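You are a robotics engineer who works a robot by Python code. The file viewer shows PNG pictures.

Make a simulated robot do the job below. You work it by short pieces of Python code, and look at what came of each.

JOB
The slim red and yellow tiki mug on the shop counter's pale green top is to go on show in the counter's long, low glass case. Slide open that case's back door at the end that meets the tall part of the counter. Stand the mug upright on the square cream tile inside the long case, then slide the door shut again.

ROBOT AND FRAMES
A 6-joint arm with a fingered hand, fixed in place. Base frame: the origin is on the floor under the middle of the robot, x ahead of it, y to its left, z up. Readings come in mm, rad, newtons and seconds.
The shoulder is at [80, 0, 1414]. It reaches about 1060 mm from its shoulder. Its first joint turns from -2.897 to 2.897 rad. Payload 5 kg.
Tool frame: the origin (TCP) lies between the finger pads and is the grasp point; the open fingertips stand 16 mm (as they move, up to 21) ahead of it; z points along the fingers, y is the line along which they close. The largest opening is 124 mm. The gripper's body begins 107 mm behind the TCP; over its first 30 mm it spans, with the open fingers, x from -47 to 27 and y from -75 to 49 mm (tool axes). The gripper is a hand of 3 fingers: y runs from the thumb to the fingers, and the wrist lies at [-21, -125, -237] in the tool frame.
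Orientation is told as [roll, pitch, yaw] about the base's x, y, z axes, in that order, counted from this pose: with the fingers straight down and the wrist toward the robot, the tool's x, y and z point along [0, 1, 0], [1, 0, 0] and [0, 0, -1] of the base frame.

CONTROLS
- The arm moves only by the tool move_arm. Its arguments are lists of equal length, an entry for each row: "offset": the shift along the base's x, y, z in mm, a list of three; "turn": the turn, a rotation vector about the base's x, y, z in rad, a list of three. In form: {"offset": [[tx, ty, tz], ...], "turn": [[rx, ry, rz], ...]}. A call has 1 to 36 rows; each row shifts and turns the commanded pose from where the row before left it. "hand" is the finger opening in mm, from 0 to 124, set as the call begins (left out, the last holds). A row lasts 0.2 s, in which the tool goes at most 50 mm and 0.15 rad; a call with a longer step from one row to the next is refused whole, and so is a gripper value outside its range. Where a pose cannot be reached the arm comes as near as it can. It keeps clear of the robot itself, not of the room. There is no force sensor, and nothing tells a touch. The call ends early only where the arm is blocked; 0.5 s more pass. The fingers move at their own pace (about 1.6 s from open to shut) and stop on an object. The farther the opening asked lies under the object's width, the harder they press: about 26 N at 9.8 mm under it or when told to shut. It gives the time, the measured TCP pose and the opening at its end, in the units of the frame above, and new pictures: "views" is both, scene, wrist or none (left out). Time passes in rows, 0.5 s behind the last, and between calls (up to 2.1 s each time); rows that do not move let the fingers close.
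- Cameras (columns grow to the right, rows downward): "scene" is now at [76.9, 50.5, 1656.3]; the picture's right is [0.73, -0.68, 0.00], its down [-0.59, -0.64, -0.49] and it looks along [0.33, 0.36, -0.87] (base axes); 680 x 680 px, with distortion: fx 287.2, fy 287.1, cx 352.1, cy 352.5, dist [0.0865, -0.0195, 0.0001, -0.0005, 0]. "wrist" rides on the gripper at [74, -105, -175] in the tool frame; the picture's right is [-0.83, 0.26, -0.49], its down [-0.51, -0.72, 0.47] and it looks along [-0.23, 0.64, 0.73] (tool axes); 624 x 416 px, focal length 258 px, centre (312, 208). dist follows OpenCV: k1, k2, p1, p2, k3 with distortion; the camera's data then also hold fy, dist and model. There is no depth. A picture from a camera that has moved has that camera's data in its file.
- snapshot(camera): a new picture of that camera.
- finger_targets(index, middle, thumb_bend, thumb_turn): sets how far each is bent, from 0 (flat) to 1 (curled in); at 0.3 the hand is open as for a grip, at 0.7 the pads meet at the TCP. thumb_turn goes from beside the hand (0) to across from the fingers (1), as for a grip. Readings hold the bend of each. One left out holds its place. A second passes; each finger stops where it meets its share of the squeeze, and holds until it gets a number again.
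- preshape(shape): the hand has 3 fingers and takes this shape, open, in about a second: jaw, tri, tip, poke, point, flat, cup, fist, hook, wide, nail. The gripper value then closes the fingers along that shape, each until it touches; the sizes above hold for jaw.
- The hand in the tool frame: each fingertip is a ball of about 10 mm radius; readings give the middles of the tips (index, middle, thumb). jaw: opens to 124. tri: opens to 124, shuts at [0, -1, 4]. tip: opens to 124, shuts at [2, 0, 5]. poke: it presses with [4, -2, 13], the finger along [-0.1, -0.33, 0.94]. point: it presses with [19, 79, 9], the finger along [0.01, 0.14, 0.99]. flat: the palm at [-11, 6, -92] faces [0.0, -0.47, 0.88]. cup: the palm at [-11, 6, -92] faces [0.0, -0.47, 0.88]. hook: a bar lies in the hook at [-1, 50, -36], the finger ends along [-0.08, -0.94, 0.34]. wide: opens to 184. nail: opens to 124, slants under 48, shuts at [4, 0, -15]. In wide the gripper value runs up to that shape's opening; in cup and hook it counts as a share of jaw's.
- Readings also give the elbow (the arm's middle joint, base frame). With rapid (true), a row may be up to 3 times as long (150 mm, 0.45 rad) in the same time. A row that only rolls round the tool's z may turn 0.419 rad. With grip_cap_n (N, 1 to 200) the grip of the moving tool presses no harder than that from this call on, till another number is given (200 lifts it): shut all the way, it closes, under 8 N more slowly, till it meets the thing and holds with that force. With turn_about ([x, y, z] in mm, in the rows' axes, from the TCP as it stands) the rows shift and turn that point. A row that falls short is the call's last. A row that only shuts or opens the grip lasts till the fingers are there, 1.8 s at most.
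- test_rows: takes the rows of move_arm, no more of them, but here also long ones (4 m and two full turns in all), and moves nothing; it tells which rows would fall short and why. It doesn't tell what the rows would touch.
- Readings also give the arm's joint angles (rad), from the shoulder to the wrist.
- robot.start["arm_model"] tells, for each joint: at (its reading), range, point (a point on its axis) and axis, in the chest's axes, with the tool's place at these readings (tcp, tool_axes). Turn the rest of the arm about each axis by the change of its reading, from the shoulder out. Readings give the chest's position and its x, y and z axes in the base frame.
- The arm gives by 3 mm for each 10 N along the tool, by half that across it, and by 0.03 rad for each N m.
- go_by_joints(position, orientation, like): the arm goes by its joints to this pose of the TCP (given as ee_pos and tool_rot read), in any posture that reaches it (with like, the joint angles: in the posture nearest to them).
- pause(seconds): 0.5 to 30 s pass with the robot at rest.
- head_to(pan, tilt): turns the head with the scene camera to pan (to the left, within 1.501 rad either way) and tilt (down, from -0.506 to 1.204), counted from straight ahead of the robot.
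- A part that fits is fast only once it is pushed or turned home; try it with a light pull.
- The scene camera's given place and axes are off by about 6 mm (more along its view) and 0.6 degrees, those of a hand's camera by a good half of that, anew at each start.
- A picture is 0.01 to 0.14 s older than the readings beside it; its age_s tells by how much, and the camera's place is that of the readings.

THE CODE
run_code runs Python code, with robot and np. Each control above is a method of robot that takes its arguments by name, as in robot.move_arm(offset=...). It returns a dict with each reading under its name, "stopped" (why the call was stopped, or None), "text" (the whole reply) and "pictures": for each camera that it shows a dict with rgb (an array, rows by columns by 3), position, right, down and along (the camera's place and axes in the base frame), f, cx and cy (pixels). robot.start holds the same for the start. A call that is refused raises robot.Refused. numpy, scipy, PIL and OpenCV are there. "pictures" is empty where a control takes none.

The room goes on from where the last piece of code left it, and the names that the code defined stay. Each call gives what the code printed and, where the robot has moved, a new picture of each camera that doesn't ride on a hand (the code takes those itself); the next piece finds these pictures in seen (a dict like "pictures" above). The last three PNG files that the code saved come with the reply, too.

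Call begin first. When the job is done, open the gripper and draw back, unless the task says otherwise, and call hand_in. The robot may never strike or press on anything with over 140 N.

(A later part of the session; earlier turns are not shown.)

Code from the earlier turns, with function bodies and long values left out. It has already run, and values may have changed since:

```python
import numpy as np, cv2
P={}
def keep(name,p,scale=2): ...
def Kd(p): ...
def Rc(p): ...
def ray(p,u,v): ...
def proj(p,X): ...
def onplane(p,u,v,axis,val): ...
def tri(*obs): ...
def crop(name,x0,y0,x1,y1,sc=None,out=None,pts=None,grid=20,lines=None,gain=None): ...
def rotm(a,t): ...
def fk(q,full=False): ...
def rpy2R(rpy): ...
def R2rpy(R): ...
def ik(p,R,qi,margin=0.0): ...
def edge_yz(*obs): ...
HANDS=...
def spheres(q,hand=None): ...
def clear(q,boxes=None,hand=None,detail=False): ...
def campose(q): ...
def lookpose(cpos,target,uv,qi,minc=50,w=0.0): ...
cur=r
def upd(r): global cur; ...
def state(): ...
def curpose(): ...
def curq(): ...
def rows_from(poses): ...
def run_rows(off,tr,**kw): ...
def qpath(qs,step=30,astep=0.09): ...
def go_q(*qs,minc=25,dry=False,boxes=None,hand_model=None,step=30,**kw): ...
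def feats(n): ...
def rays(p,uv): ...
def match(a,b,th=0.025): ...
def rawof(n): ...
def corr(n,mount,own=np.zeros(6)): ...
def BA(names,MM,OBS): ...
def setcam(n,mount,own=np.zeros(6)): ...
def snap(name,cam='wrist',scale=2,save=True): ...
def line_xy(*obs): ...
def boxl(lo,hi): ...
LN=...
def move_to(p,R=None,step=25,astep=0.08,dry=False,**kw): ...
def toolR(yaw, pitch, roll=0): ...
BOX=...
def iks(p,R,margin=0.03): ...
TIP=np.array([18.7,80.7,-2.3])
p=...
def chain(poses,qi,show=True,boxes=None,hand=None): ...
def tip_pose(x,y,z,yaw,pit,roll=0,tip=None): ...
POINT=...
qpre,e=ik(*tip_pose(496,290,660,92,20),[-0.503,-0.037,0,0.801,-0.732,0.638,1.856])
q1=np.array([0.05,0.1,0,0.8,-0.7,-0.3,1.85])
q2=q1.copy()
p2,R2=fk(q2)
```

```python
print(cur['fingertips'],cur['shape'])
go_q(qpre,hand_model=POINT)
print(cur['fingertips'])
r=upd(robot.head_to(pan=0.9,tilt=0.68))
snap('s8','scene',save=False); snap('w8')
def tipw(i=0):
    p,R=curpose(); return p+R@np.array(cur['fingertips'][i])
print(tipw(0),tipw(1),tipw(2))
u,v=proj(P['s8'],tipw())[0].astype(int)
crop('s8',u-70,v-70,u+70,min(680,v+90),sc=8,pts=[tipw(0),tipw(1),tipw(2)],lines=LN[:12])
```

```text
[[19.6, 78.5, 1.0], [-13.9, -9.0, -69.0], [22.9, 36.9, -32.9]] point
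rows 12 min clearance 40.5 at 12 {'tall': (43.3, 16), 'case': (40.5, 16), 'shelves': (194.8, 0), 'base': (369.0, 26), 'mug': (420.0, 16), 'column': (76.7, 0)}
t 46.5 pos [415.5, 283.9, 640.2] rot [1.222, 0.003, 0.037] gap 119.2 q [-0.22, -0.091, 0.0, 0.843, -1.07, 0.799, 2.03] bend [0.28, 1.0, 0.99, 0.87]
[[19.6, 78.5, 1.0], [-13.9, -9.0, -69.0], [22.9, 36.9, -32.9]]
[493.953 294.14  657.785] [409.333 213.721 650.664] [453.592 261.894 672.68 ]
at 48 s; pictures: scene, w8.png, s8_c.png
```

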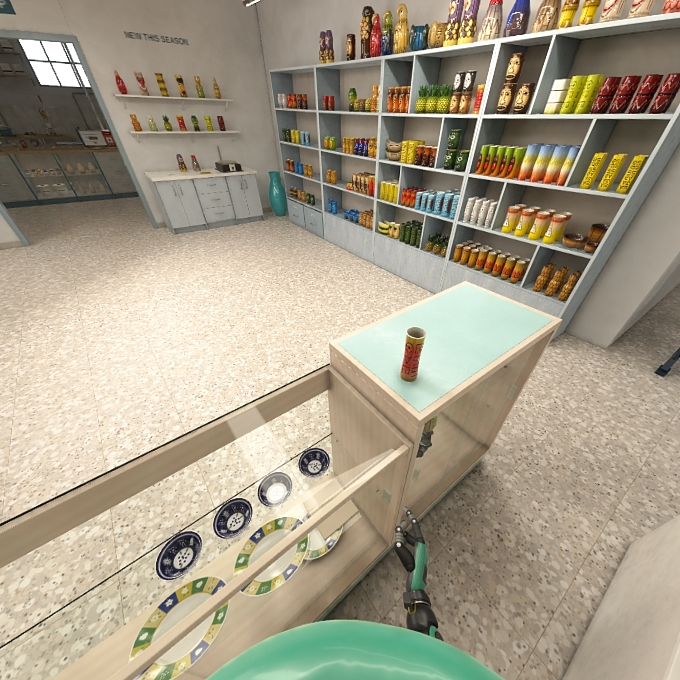

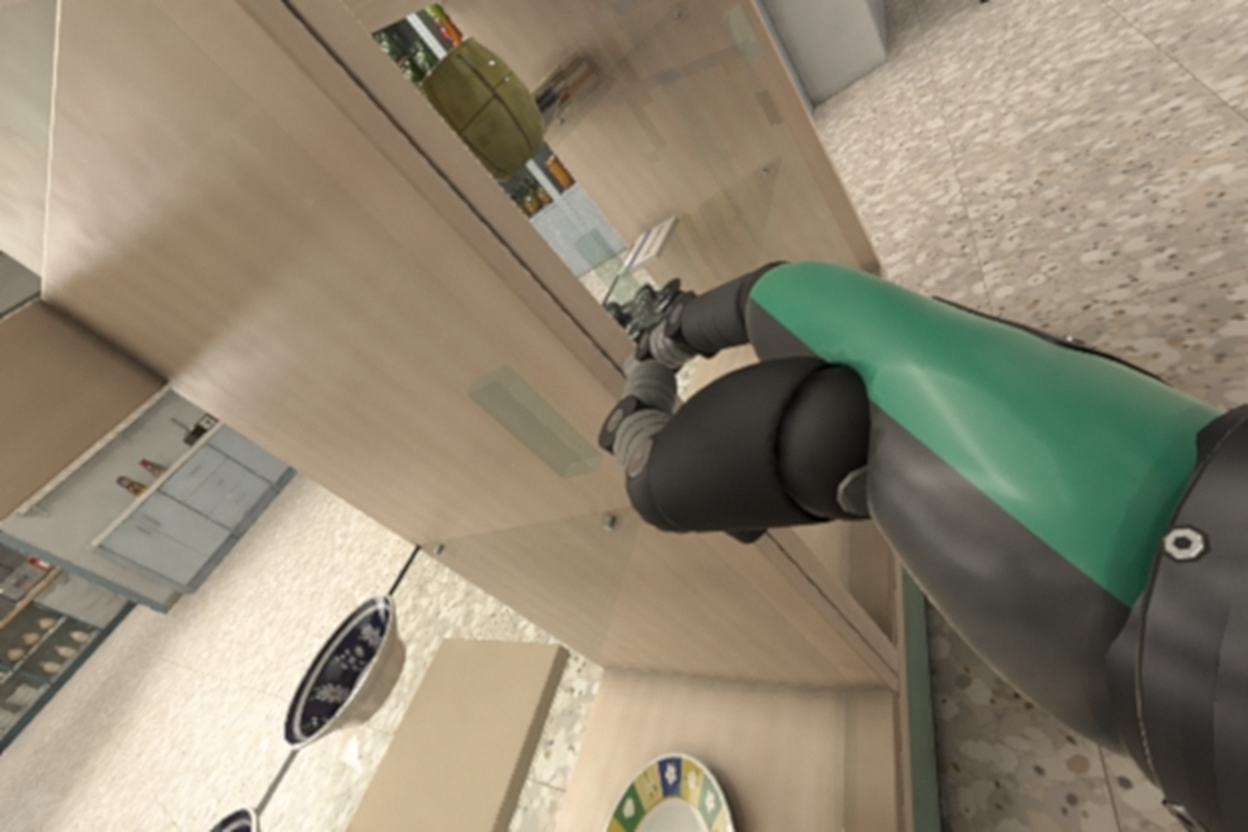

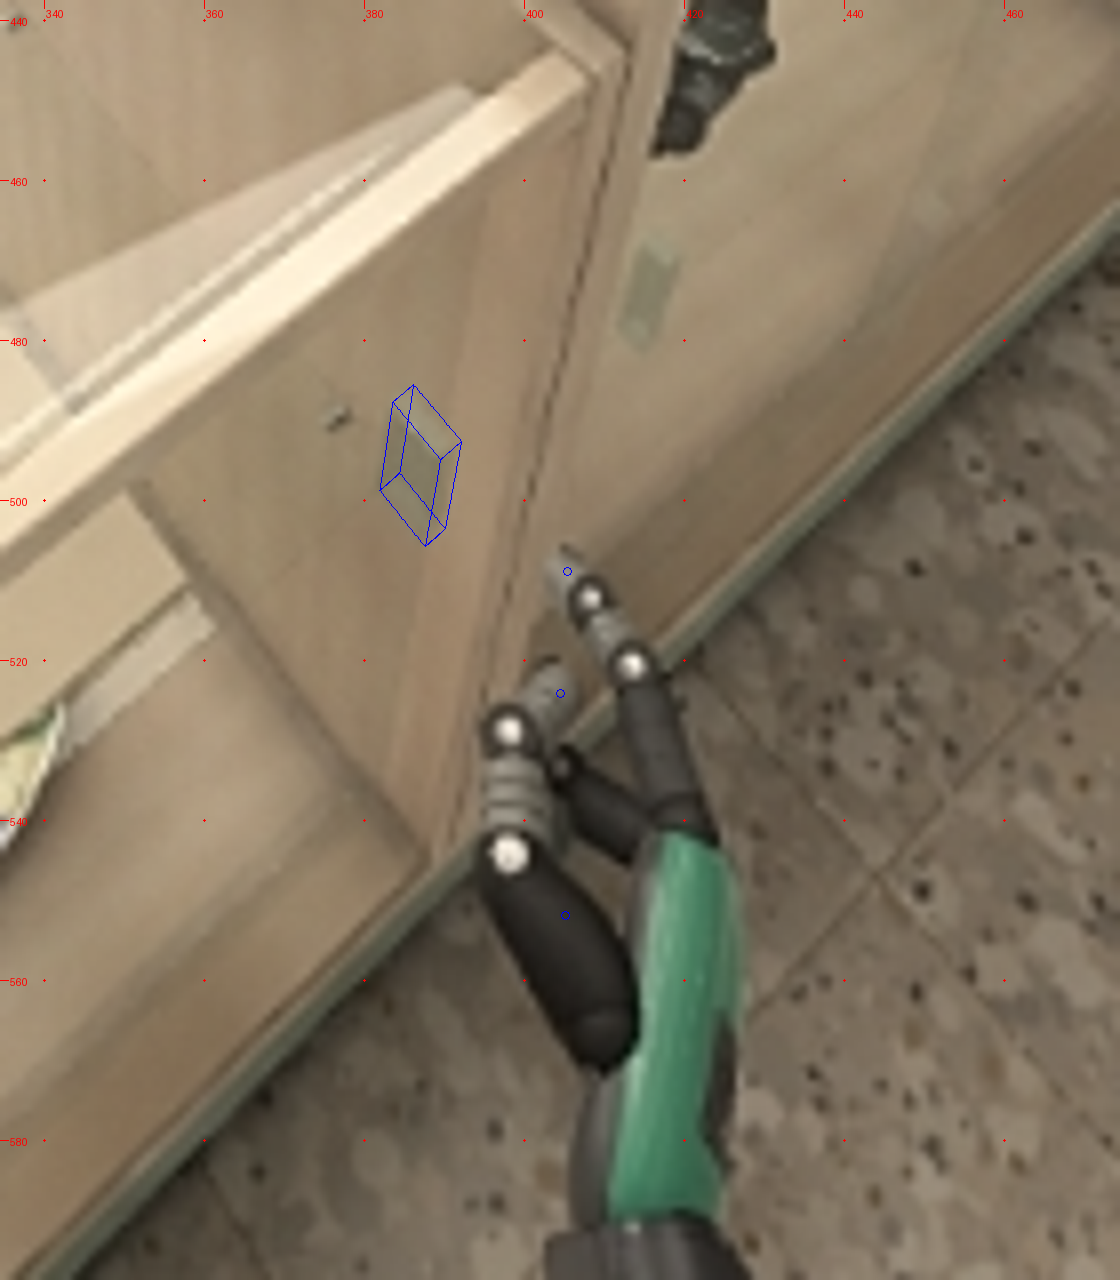

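```python
TIP=np.array(cur['fingertips'][0])
move_to(*tip_pose(494,335,660,92,20),step=15)
move_to(*tip_pose(494,360,660,92,20),step=6)
print(tipw(),cur['fingertips'])
snap('s9','scene',save=False); snap('w9',save=False)
crop('w9',150,80,450,330,sc=4,pts=[tipw(0),tipw(2)],lines=LN[:12])
u,v=proj(P['s9'],tipw())[0].astype(int)
crop('s9',u-50,v-50,u+50,min(680,v+60),sc=10,pts=[tipw(0),tipw(2)])
```

```text
t 48.9 pos [416.0, 323.5, 642.5] rot [1.222, 0.005, 0.037] gap 119.2 q [-0.386, -0.07, 0.0, 0.831, -0.892, 0.7, 1.951] bend [0.28, 1.0, 0.99, 0.87]
t 50.4 pos [414.5, 351.0, 641.5] rot [1.224, -0.009, 0.037] gap 119.2 q [-0.485, -0.035, 0.0, 0.784, -0.738, 0.665, 1.845] bend [0.28, 1.0, 0.99, 0.87]
[492.499 361.495 660.299] [[19.6, 78.5, 1.0], [-13.9, -9.0, -69.0], [22.9, 36.9, -32.9]]
at 50 s; pictures: scene, w9_c.png, s9_c.png
```

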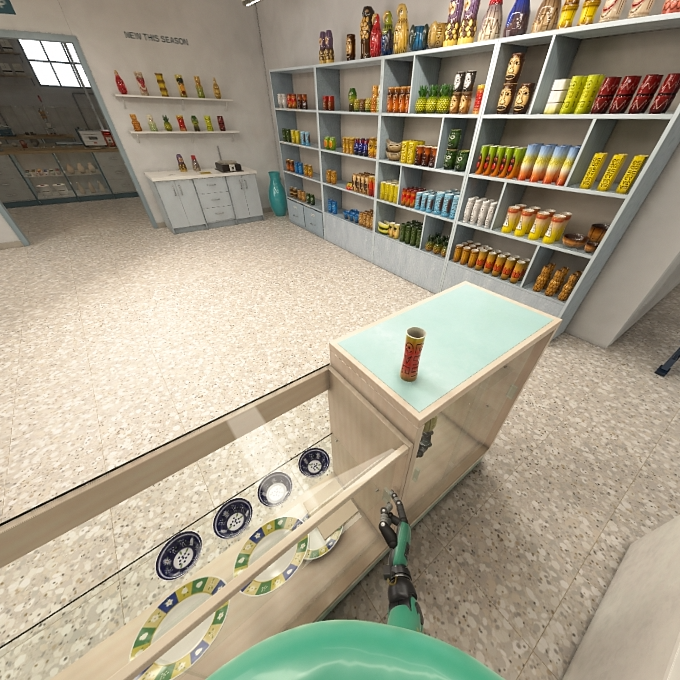

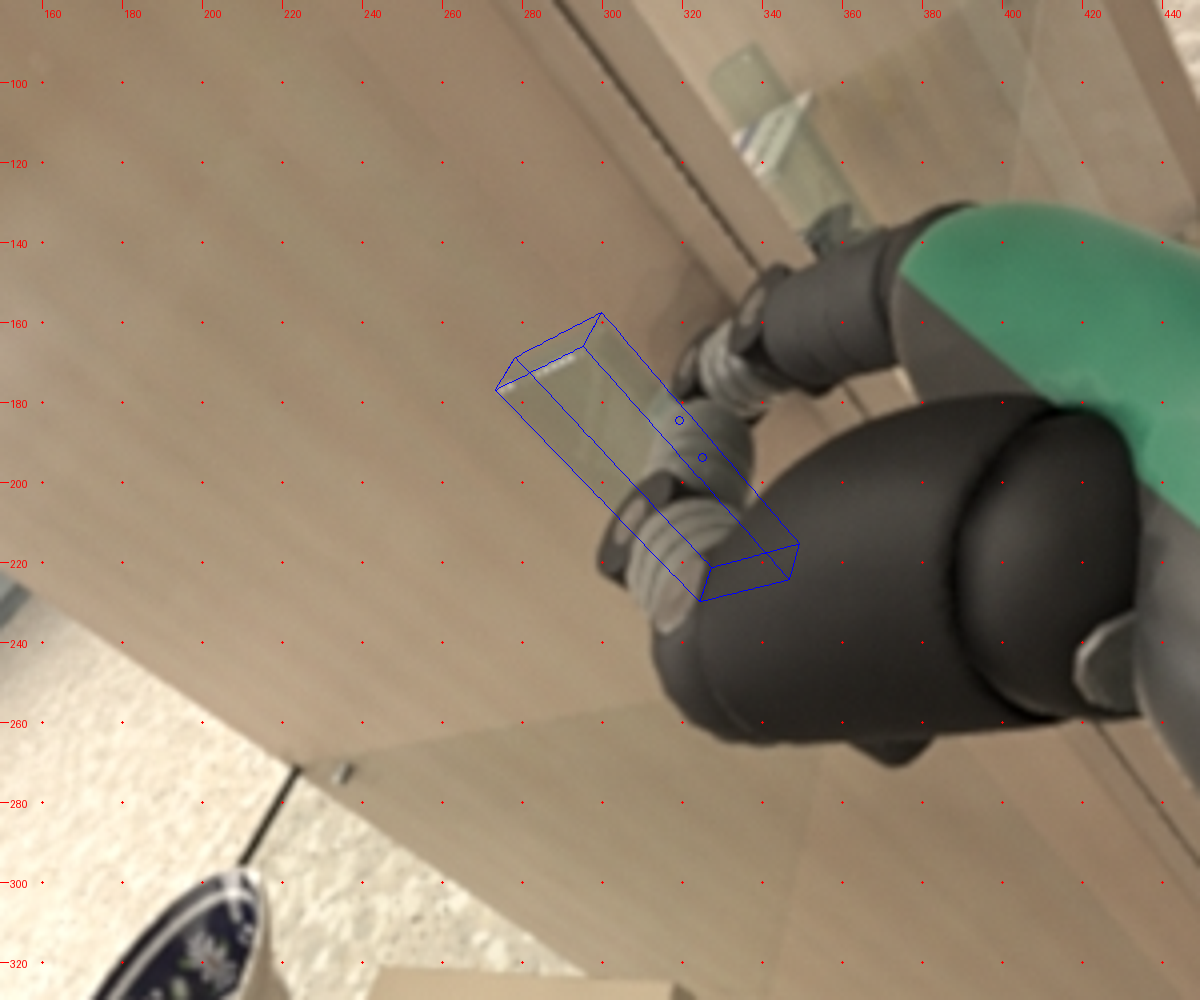

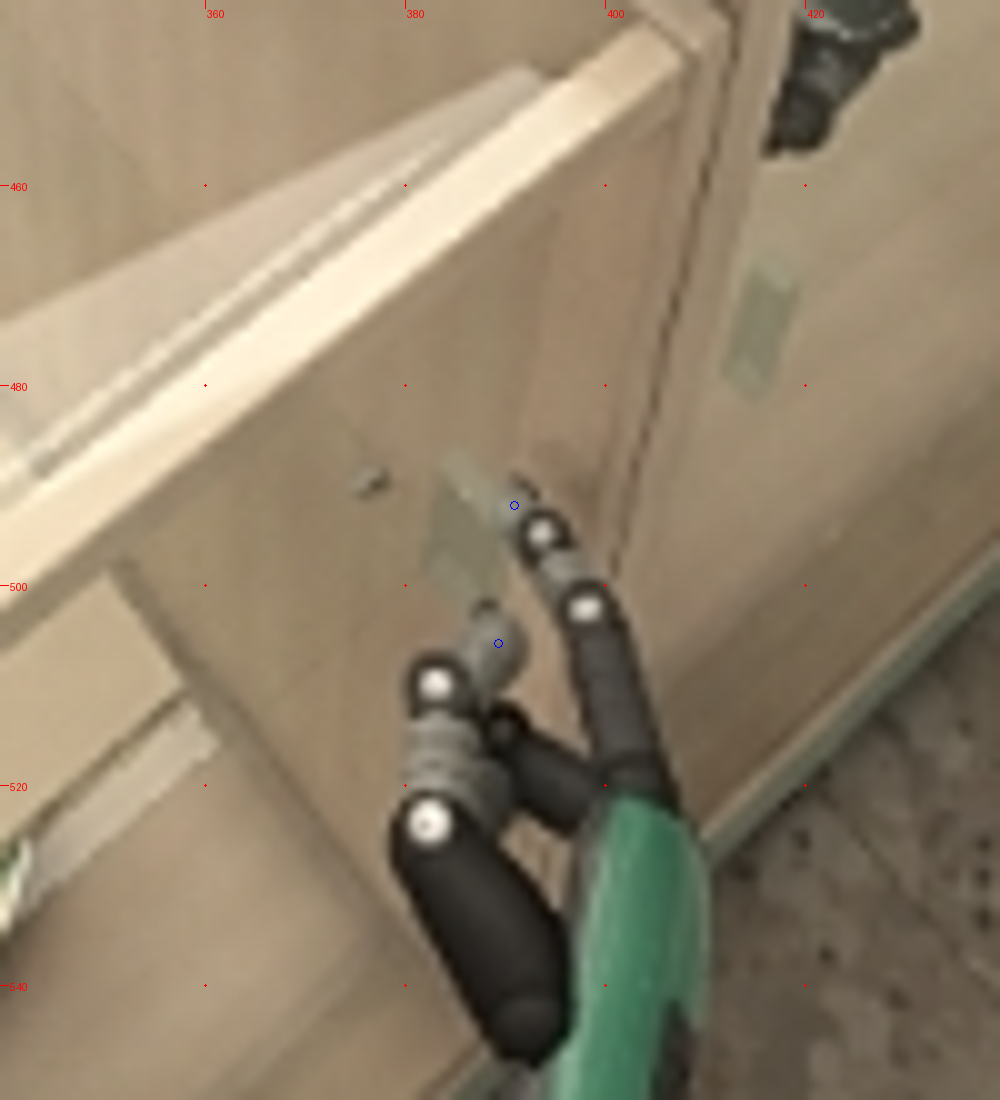

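```python
run_rows([[-4,0,0]]*8,[[0,0,0]]*8); state()
print(tipw(),cur['fingertips'])
snap('s9','scene',save=False); snap('w9',save=False)
def tabl(dx): return boxl((466+dx,346,622),(478+dx,375,702))
dx=tipw()[0]-9-478; print(dx)
crop('w9',150,80,450,330,sc=4,pts=[tipw(0),tipw(2)],lines=tabl(dx))
u,v=proj(P['s9'],tipw())[0].astype(int)
crop('s9',u-50,v-50,u+50,min(680,v+60),sc=10,pts=[tipw(0),tipw(2)])
```

```text
t 52.5 pos [385.0, 349.3, 643.6] rot [1.228, 0.002, 0.029] gap 119.2 q [-0.552, -0.108, 0.0, 0.867, -0.644, 0.621, 1.803] bend [0.29, 1.0, 0.99, 0.87]
[460.781 359.139 660.684] [[18.8, 76.0, 1.4], [-13.9, -9.0, -69.0], [22.9, 36.9, -32.9]]
-26.21911149956111
at 52 s; pictures: scene, w9_c.png, s9_c.png
```

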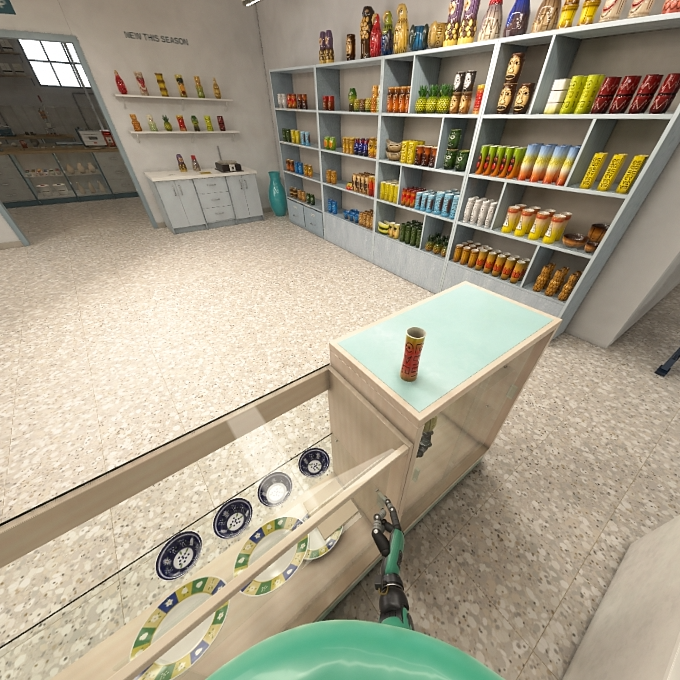

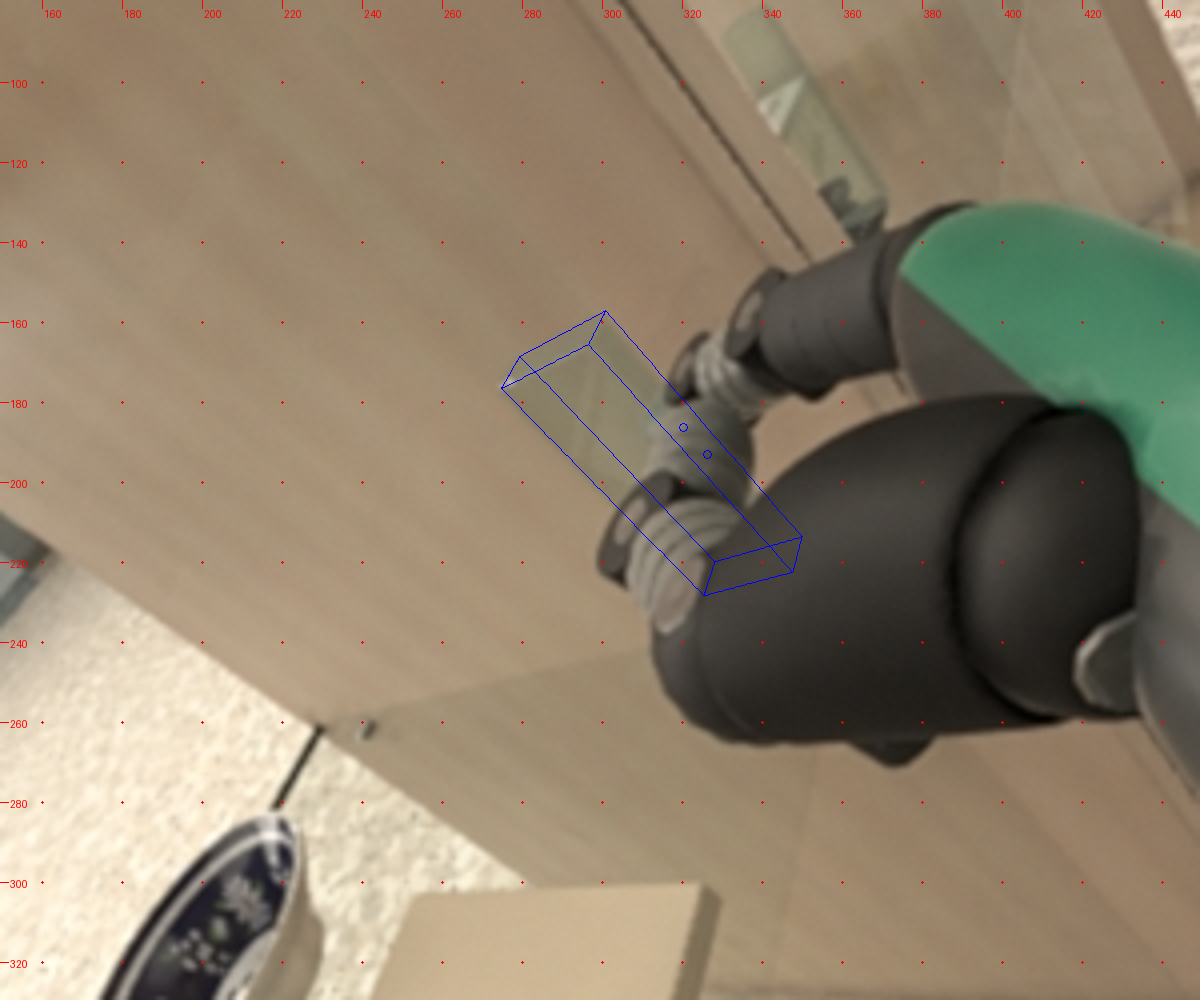

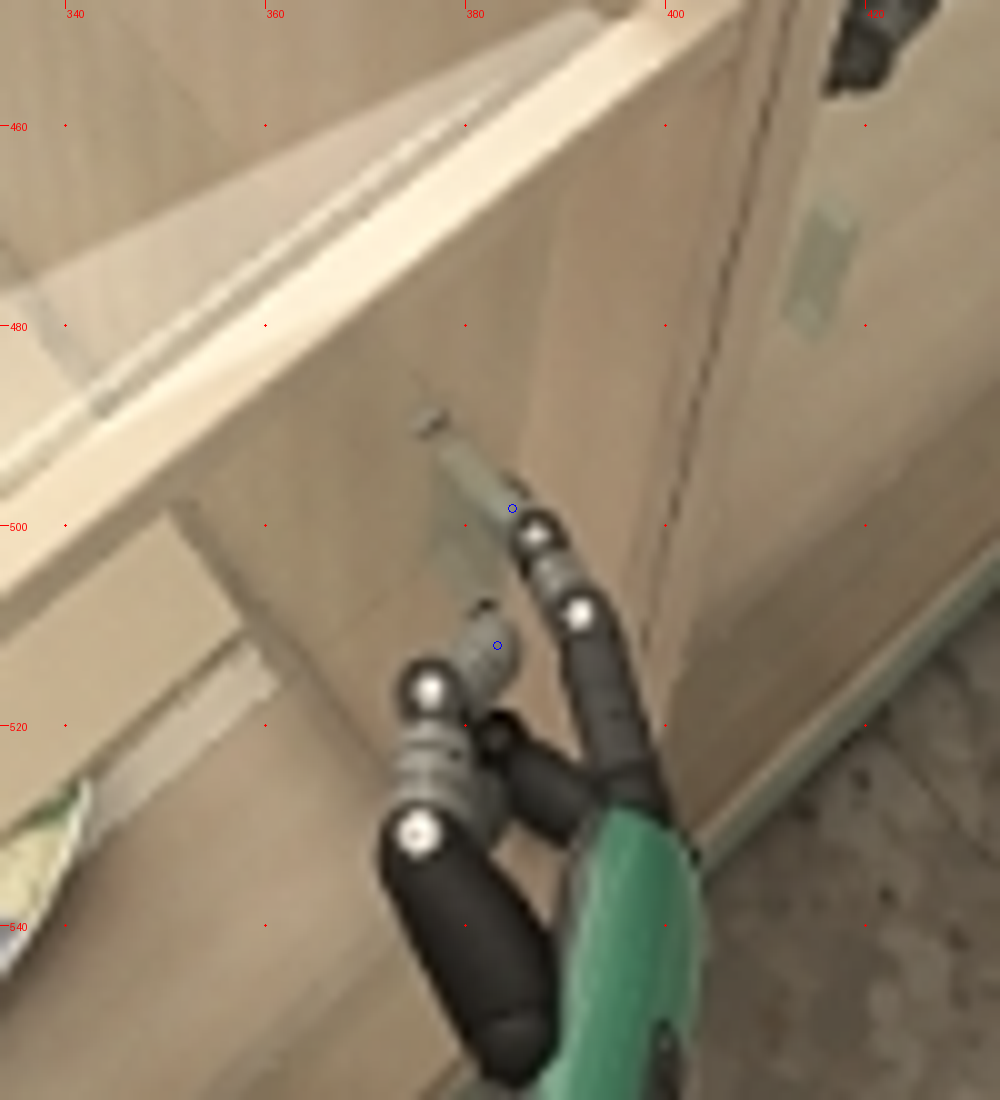

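```python
TIP=np.array([19.2,77,1.2])
def yaw_of(x): return np.interp(x,[150,330,496],[114,96,92])
def slide(x1,step=10,y=360.5):
    x0=tipw()[0]; n=int(np.ceil(abs(x1-x0)/step))
    poses=[curpose()]+[tip_pose(x,y,660,yaw_of(x),20) for x in np.linspace(x0,x1,n+1)[1:]]
    off,tr=rows_from(poses); print(robot.test_rows(offset=off,turn=tr)['text'])
    run_rows(off,tr); state(); print(tipw(),cur['fingertips'])
def doorlook():
    snap('s9','scene',save=False); snap('w9',save=False)
    dx=tipw()[0]-9-478; print(dx)
    crop('w9',0,0,624,416,sc=2,pts=[tipw(0),tipw(2)],lines=tabl(dx),grid=0)
    u,v=proj(P['s9'],tipw())[0].astype(int)
    crop('s9',u-80,v-80,u+80,min(680,v+90),sc=6,pts=[tipw(0),tipw(2)])
slide(310); doorlook()
```

```text
every row is in reach
fingertips at the last pose, as now bent (base frame): [[307.0, 361.0, 659.0], [234.0, 273.0, 652.0], [273.0, 325.0, 675.0]]
t 56.1 pos [233.8, 341.3, 640.7] rot [1.223, -0.004, 0.135] gap 119.2 q [-1.002, -0.323, 0.0, 1.03, -0.047, 0.592, 1.384] bend [0.29, 1.0, 0.99, 0.87]
[308.252 358.043 658.833] [[19.0, 76.1, 0.1], [-13.9, -9.0, -69.0], [22.9, 36.9, -32.9]]
-178.74789733385825
at 56 s; pictures: scene, w9_c.png, s9_c.png
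```

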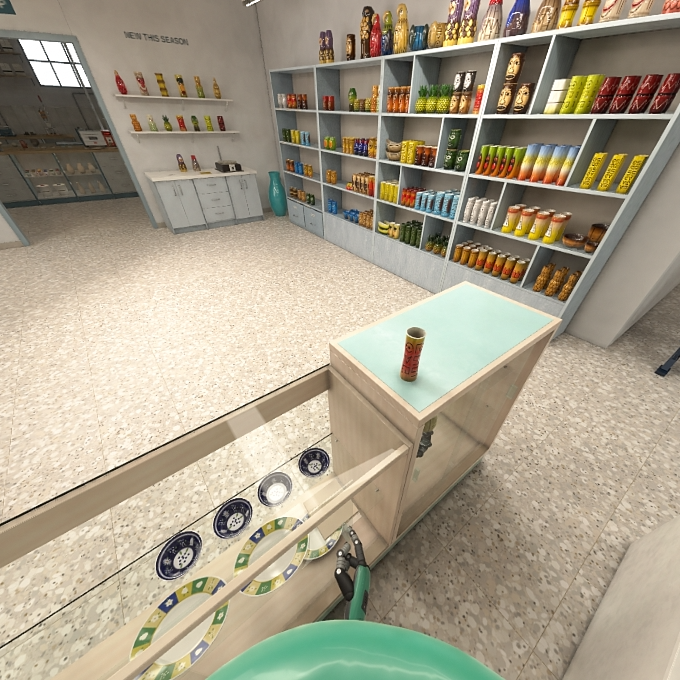

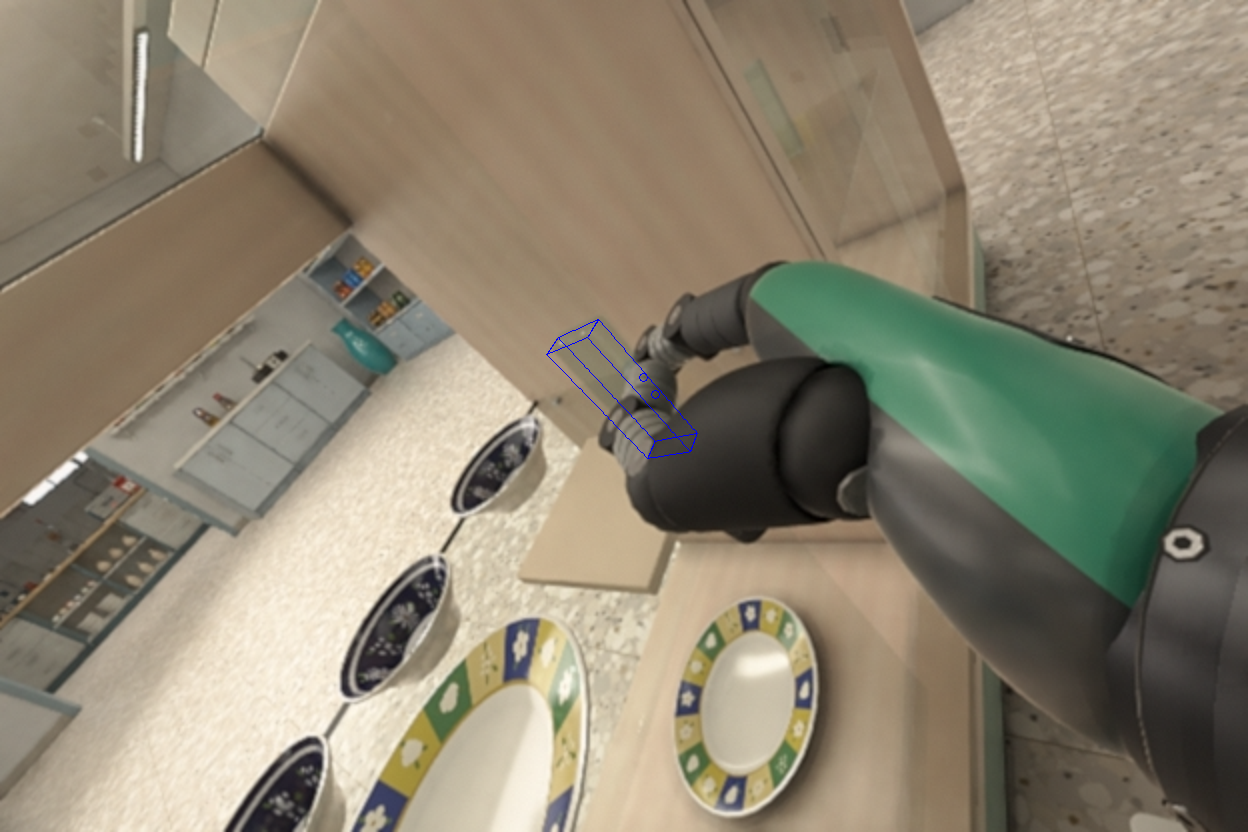

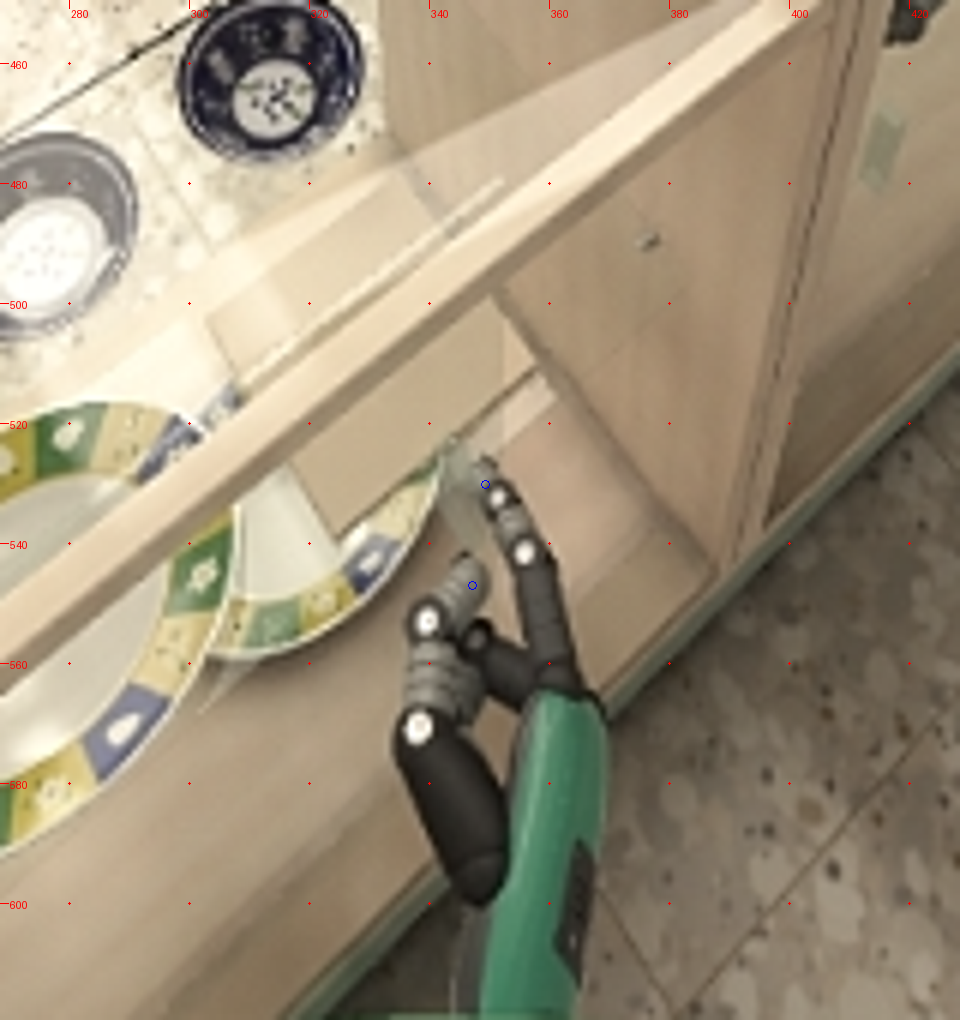

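```python
r=upd(robot.head_to(pan=1.3,tilt=0.68))
slide(160,step=8,y=361); doorlook()
```

```text
every row is in reach
fingertips at the last pose, as now bent (base frame): [[160.0, 362.0, 661.0], [111.0, 258.0, 654.0], [135.0, 319.0, 676.0]]
t 61.6 pos [93.1, 324.1, 642.9] rot [1.218, 0.003, 0.401] gap 119.0 q [-1.752, -0.419, 0.0, 1.091, 0.703, 0.717, 0.923] bend [0.3, 1.0, 0.99, 0.87]
[159.182 359.489 660.531] [[19.1, 74.6, 0.2], [-13.9, -9.0, -69.0], [22.9, 36.9, -32.9]]
-327.8182304991755
at 62 s; pictures: scene, w9_c.png, s9_c.png
```

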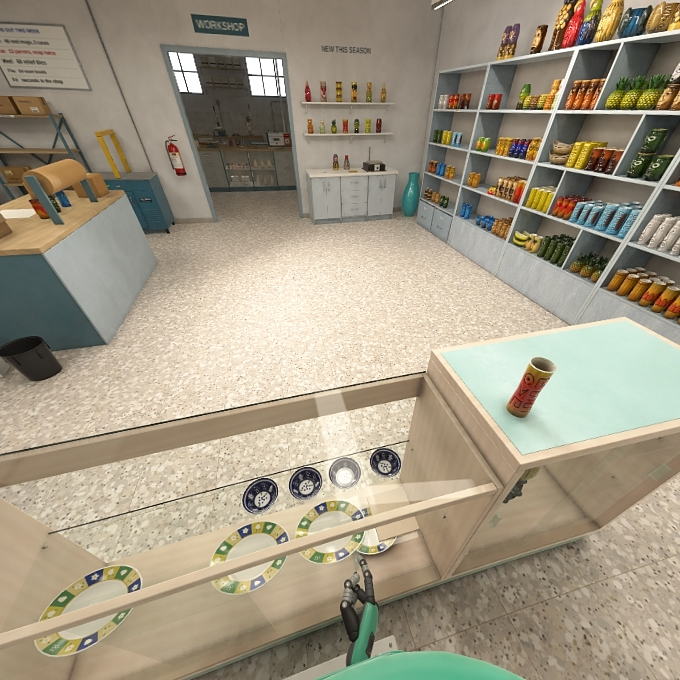

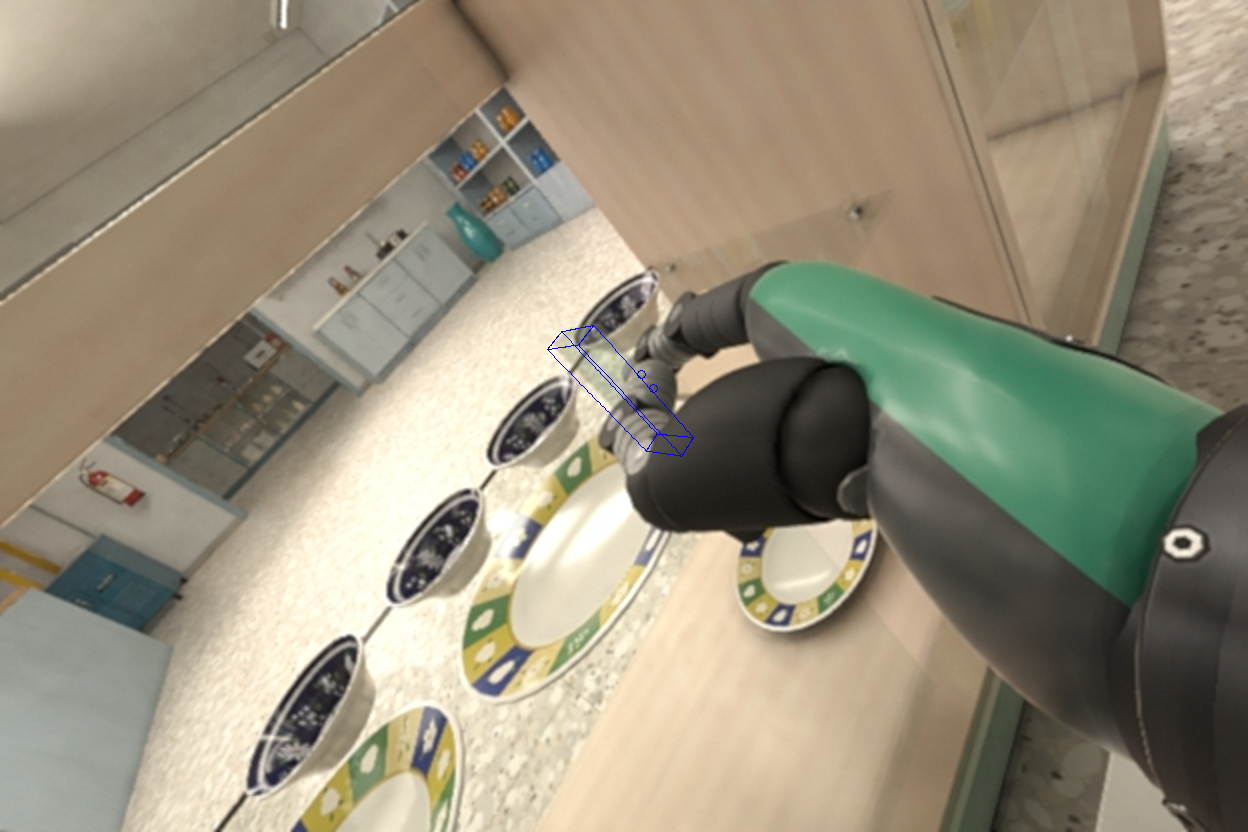

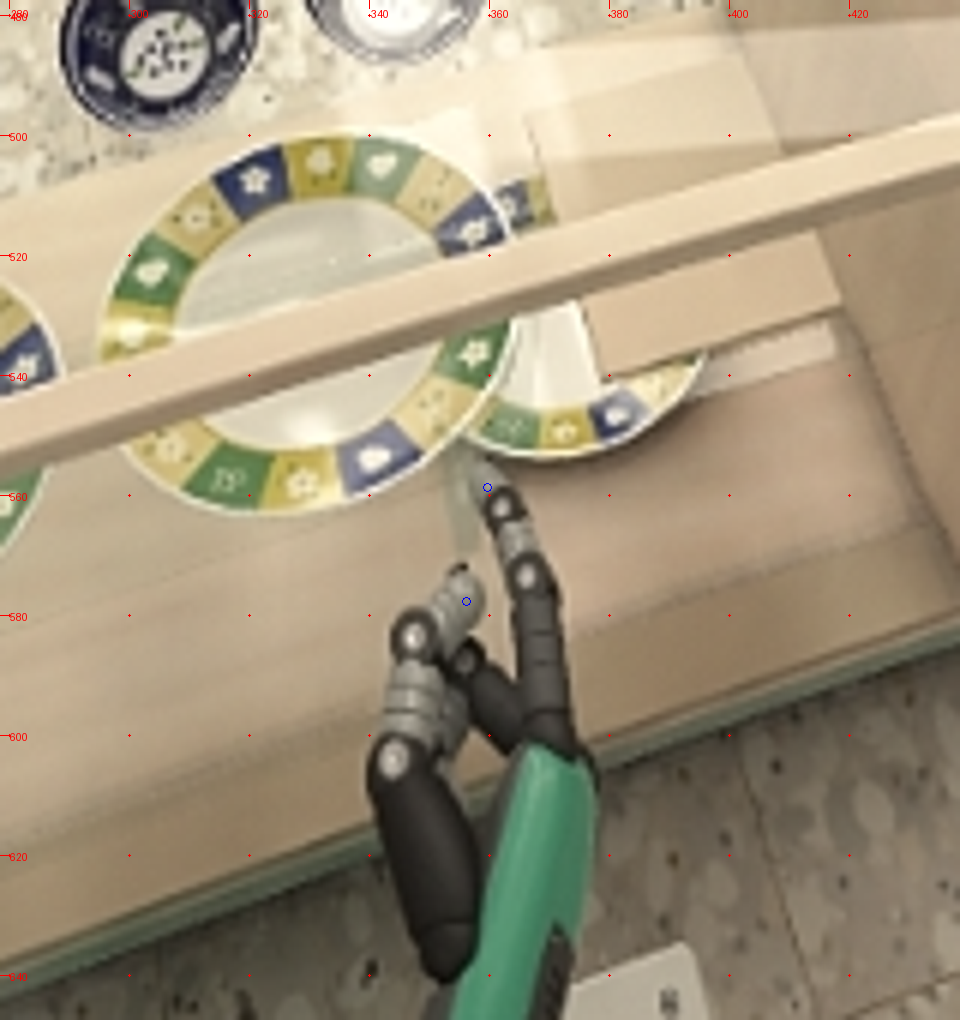

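```python
slide(185,step=8,y=352)
slide(400,step=15,y=345)
move_to(*tip_pose(470,280,680,88,22),step=15)
snap('s10','scene',save=False); snap('w10')
DX=-328
crop('s10',280,440,500,660,sc=5,lines=tabl(DX)+[((513+DX,375,130),(513+DX,375,925))],gain=1)
```

```text
every row is in reach
fingertips at the last pose, as now bent (base frame): [[182.0, 352.0, 661.0], [130.0, 251.0, 653.0], [157.0, 311.0, 676.0]]
t 62.7 pos [113.7, 318.5, 641.7] rot [1.219, -0.008, 0.365] gap 119.0 q [-1.583, -0.422, 0.0, 1.077, 0.497, 0.693, 1.04] bend [0.29, 1.0, 0.99, 0.87]
[183.617 352.511 660.591] [[19.5, 77.6, 0.1], [-13.9, -9.0, -69.0], [22.9, 36.9, -32.9]]
every row is in reach
fingertips at the last pose, as now bent (base frame): [[401.0, 344.0, 661.0], [320.0, 262.0, 654.0], [363.0, 312.0, 676.0]]
t 66.1 pos [324.7, 332.2, 644.0] rot [1.225, -0.003, 0.072] gap 119.0 q [-0.593, -0.232, 0.0, 0.981, -0.642, 0.63, 1.794] bend [0.28, 1.0, 0.99, 0.87]
[401.562 344.465 662.545] [[19.5, 77.6, 0.1], [-13.9, -9.0, -69.0], [22.9, 36.9, -32.9]]
t 67.8 pos [393.0, 275.1, 662.1] rot [1.186, 0.006, -0.032] gap 119.0 q [-0.274, -0.25, 0.0, 1.108, -1.066, 0.644, 2.105] bend [0.28, 1.0, 0.99, 0.87]
at 68 s; pictures: scene, w10.png, s10_c.png
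```

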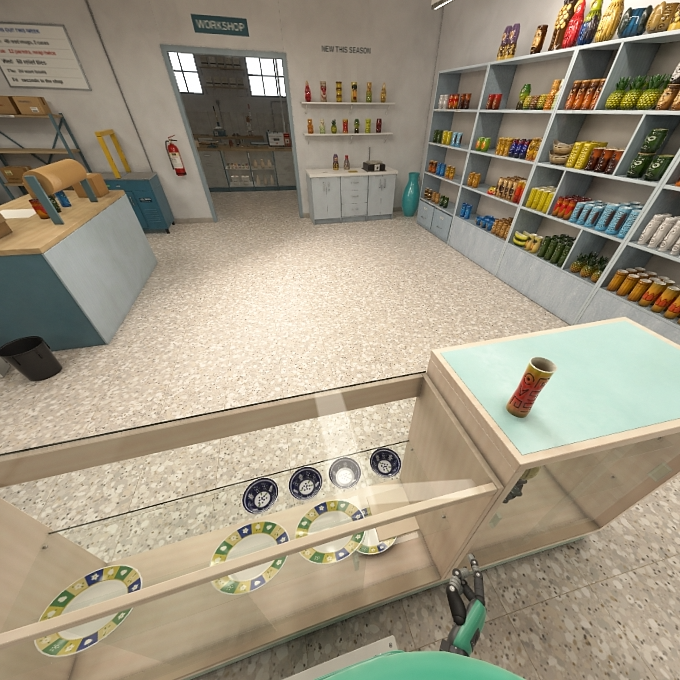

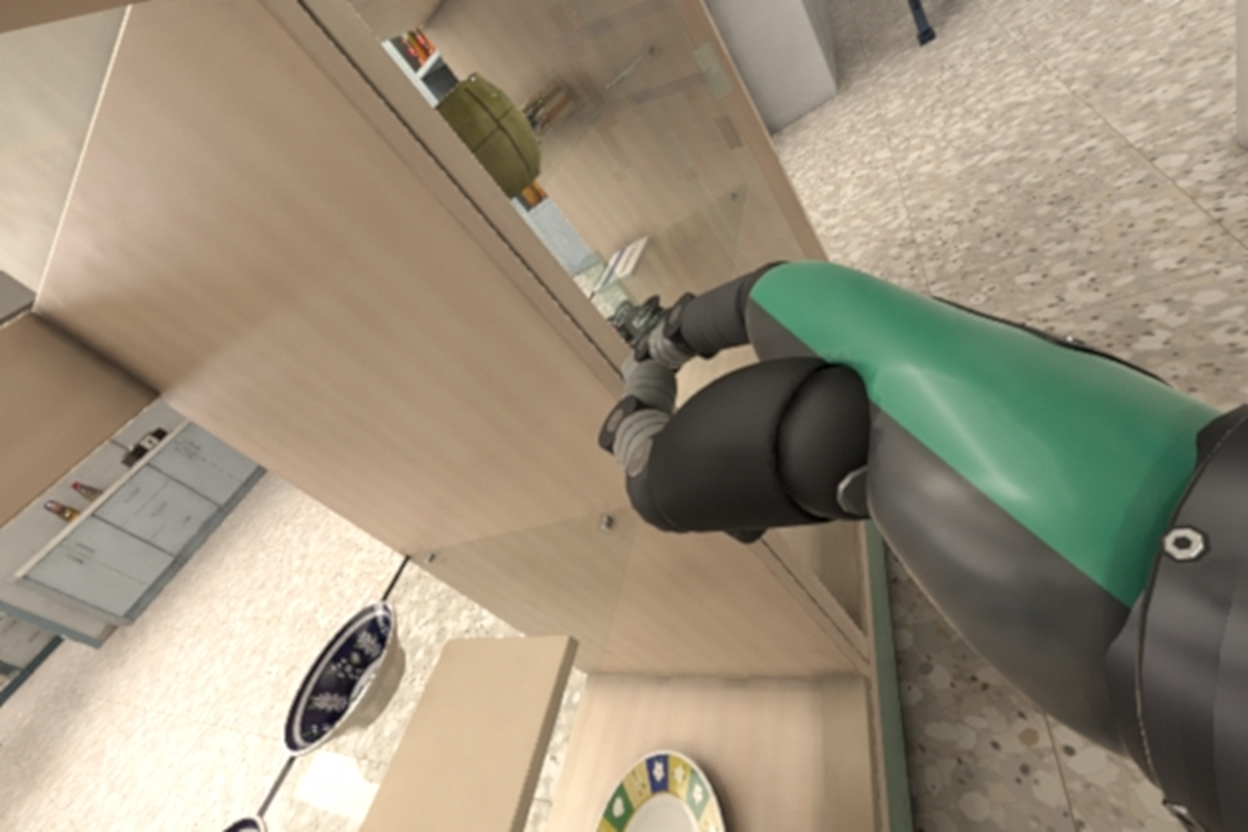

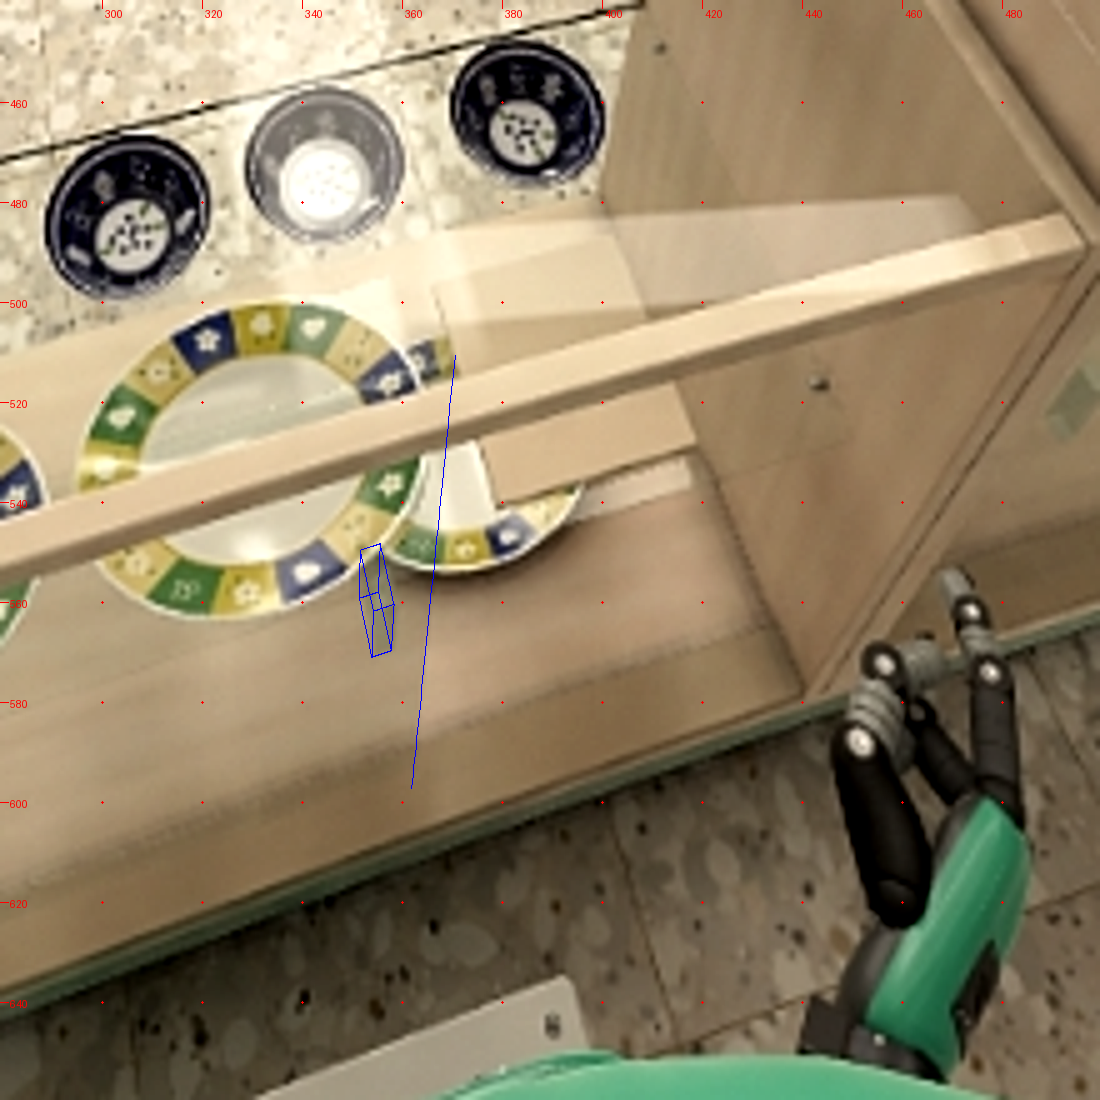

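```python
def circ(c,r,n=32): 
    t=np.linspace(0,2*np.pi,n+1); X=np.c_[c[0]+r*np.cos(t),c[1]+r*np.sin(t),np.full(n+1,c[2])]
    return list(zip(X[:-1],X[1:]))
MUG=np.array([630.4,478.5]); ML=circ((*MUG,1218),29)+circ((*MUG,1049),27)
for n in ('s0','s7','s2'):
    u,v=proj(P[n],[*MUG,1135])[0].astype(int)
    crop(n,u-55,v-55,u+55,v+55,sc=8,lines=ML,grid=10)
for th in (22,26,30):
  for yaw in (100,108,116):
    print(th,yaw)
    chain([(np.array([x,y,z]),toolR(yw,th)) for x,y,z,yw in [(440,240,700,yaw-5),(380,340,685,yaw),(350,420,680,yaw),(324,496,675,yaw),(324,496,655,yaw)]],[-0.27,-0.25,0,1.1,2.07,-0.644,-1.04],boxes={'column':BOX['column']})
```

```text
22 100
[440 240 700] [-0.008 -0.178  0.     1.187  1.615 -0.905 -0.72 ] 0.0 {'column': 42.2}
[380 340 685] [-0.408 -0.193  0.     1.148  1.892 -0.659 -0.862] 0.0 {'column': 39.1}
[350 420 680] [-0.749 -0.14   0.     1.082  2.35  -0.428 -1.162] 0.0 {'column': 62.8}
[324 496 675] [-0.977 -0.029  0.     0.956  2.852 -0.347 -1.563] 5.3 {'column': 81.3}
[324 496 655] [-0.965  0.024  0.     0.825  2.852 -0.425 -1.576] 8.6 {'column': 85.0}
22 108
[440 240 700] [ 0.035 -0.098  0.     1.112  1.515 -1.06  -0.715] 0.0 {'column': 75.4}
[380 340 685] [-0.324 -0.126  0.     1.087  1.711 -0.836 -0.792] 0.0 {'column': 64.4}
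[350 420 680] [-0.638 -0.091  0.     1.034  1.995 -0.595 -0.925] 0.0 {'column': 77.1}
[324 496 675] [-0.887  0.007  0.     0.91   2.385 -0.447 -1.201] 0.0 {'column': 84.7}
[324 496 655] [-0.887  0.066  0.     0.761  2.497 -0.516 -1.327] 0.0 {'column': 89.2}
22 116
[440 240 700] [ 0.053 -0.009  0.     1.018  1.44  -1.193 -0.735] 0.0 {'column': 87.3}
[380 340 685] [-0.273 -0.046  0.     1.005  1.592 -0.992 -0.777] 0.0 {'column': 82.5}
[350 420 680] [-0.556 -0.022  0.     0.962  1.798 -0.766 -0.84 ] 0.0 {'column': 84.3}
[324 496 675] [-0.795  0.065  0.     0.84   2.065 -0.6   -0.997] 0.0 {}
[324 496 655] [-0.795  0.132  0.     0.673  2.183 -0.653 -1.143] 0.0 {}
26 100
[440 240 700] [-0.029 -0.205  0.     1.264  1.529 -0.852 -0.662] 0.0 {'column': 30.8}
[380 340 685] [-0.43  -0.22   0.     1.225  1.776 -0.587 -0.775] 0.0 {'column': 29.6}
[350 420 680] [-0.766 -0.165  0.     1.161  2.214 -0.332 -1.057] 0.0 {'column': 55.7}
[324 496 675] [-0.992 -0.053  0.     1.039  2.852 -0.232 -1.595] 4.7 {'column': 79.5}
[324 496 655] [-0.98  -0.009  0.     0.921  2.852 -0.304 -1.605] 7.8 {'column': 82.6}
26 108
[440 240 700] [ 0.017 -0.129  0.     1.195  1.443 -1.014 -0.67 ] 0.0 {'column': 62.5}
[380 340 685] [-0.344 -0.156  0.     1.17   1.616 -0.776 -0.724] 0.0 {'column': 52.7}
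[350 420 680] [-0.656 -0.118  0.     1.117  1.862 -0.518 -0.821] 0.0 {'column': 68.9}
[324 496 675] [-0.902 -0.022  0.     1.     2.245 -0.345 -1.093] 0.0 {'column': 82.3}
[324 496 655] [-0.902  0.026  0.     0.872  2.396 -0.4   -1.254] 0.0 {'column': 86.0}
26 116
[440 240 700] [ 0.038 -0.044  0.     1.11   1.378 -1.153 -0.696] 0.0 {'column': 82.9}
[380 340 685] [-0.29  -0.08   0.     1.097  1.513 -0.94  -0.722] 0.0 {'column': 78.4}
[350 420 680] [-0.574 -0.055  0.     1.053  1.688 -0.702 -0.756] 0.0 {'column': 80.8}
[324 496 675] [-0.81   0.03   0.     0.941  1.924 -0.517 -0.883] 0.0 {'column': 87.4}
[324 496 655] [-0.81   0.083  0.     0.802  2.057 -0.552 -1.038] 0.0 {}
30 100
[440 240 700] [-0.055 -0.229  0.     1.334  1.435 -0.801 -0.597] 0.0 {'column': 21.0}
[380 340 685] [-0.457 -0.241  0.     1.295  1.639 -0.522 -0.665] 0.0 {'column': 22.1}
[350 420 680] [-0.787 -0.183  0.     1.229  1.996 -0.244 -0.87 ] 0.0 {'column': 50.7}
[324 496 675] [-1.007 -0.071  0.     1.11   2.852 -0.122 -1.628] 4.7 {'column': 78.2}
[324 496 655] [-0.995 -0.032  0.     1.003  2.852 -0.19  -1.636] 7.7 {'column': 80.9}
30 108
[440 240 700] [-0.005 -0.156  0.     1.27   1.367 -0.969 -0.622] 0.0 {'column': 51.2}
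[380 340 685] [-0.369 -0.181  0.     1.244  1.512 -0.72  -0.647] 0.0 {'column': 43.1}
[350 420 680] [-0.678 -0.141  0.     1.191  1.699 -0.451 -0.687] 0.0 {'column': 61.8}
[324 496 675] [-0.919 -0.044  0.     1.077  2.028 -0.256 -0.906] 0.0 {'column': 80.5}
[324 496 655] [-0.919 -0.002  0.     0.961  2.248 -0.296 -1.135] 0.0 {'column': 83.6}
30 116
[440 240 700] [ 0.02  -0.076  0.     1.192  1.313 -1.113 -0.659] 0.0 {'column': 79.0}
[380 340 685] [-0.312 -0.11   0.     1.178  1.429 -0.892 -0.664] 0.0 {'column': 70.8}
[350 420 680] [-0.595 -0.082  0.     1.133  1.566 -0.644 -0.661] 0.0 {'column': 78.0}
[324 496 675] [-0.828  0.003  0.     1.025  1.752 -0.446 -0.74 ] 0.0 {'column': 84.9}
[324 496 655] [-0.828  0.047  0.     0.903  1.906 -0.466 -0.911] 0.0 {'column': 88.6}
at 68 s; pictures: s0_c.png, s7_c.png, s2_c.png
```

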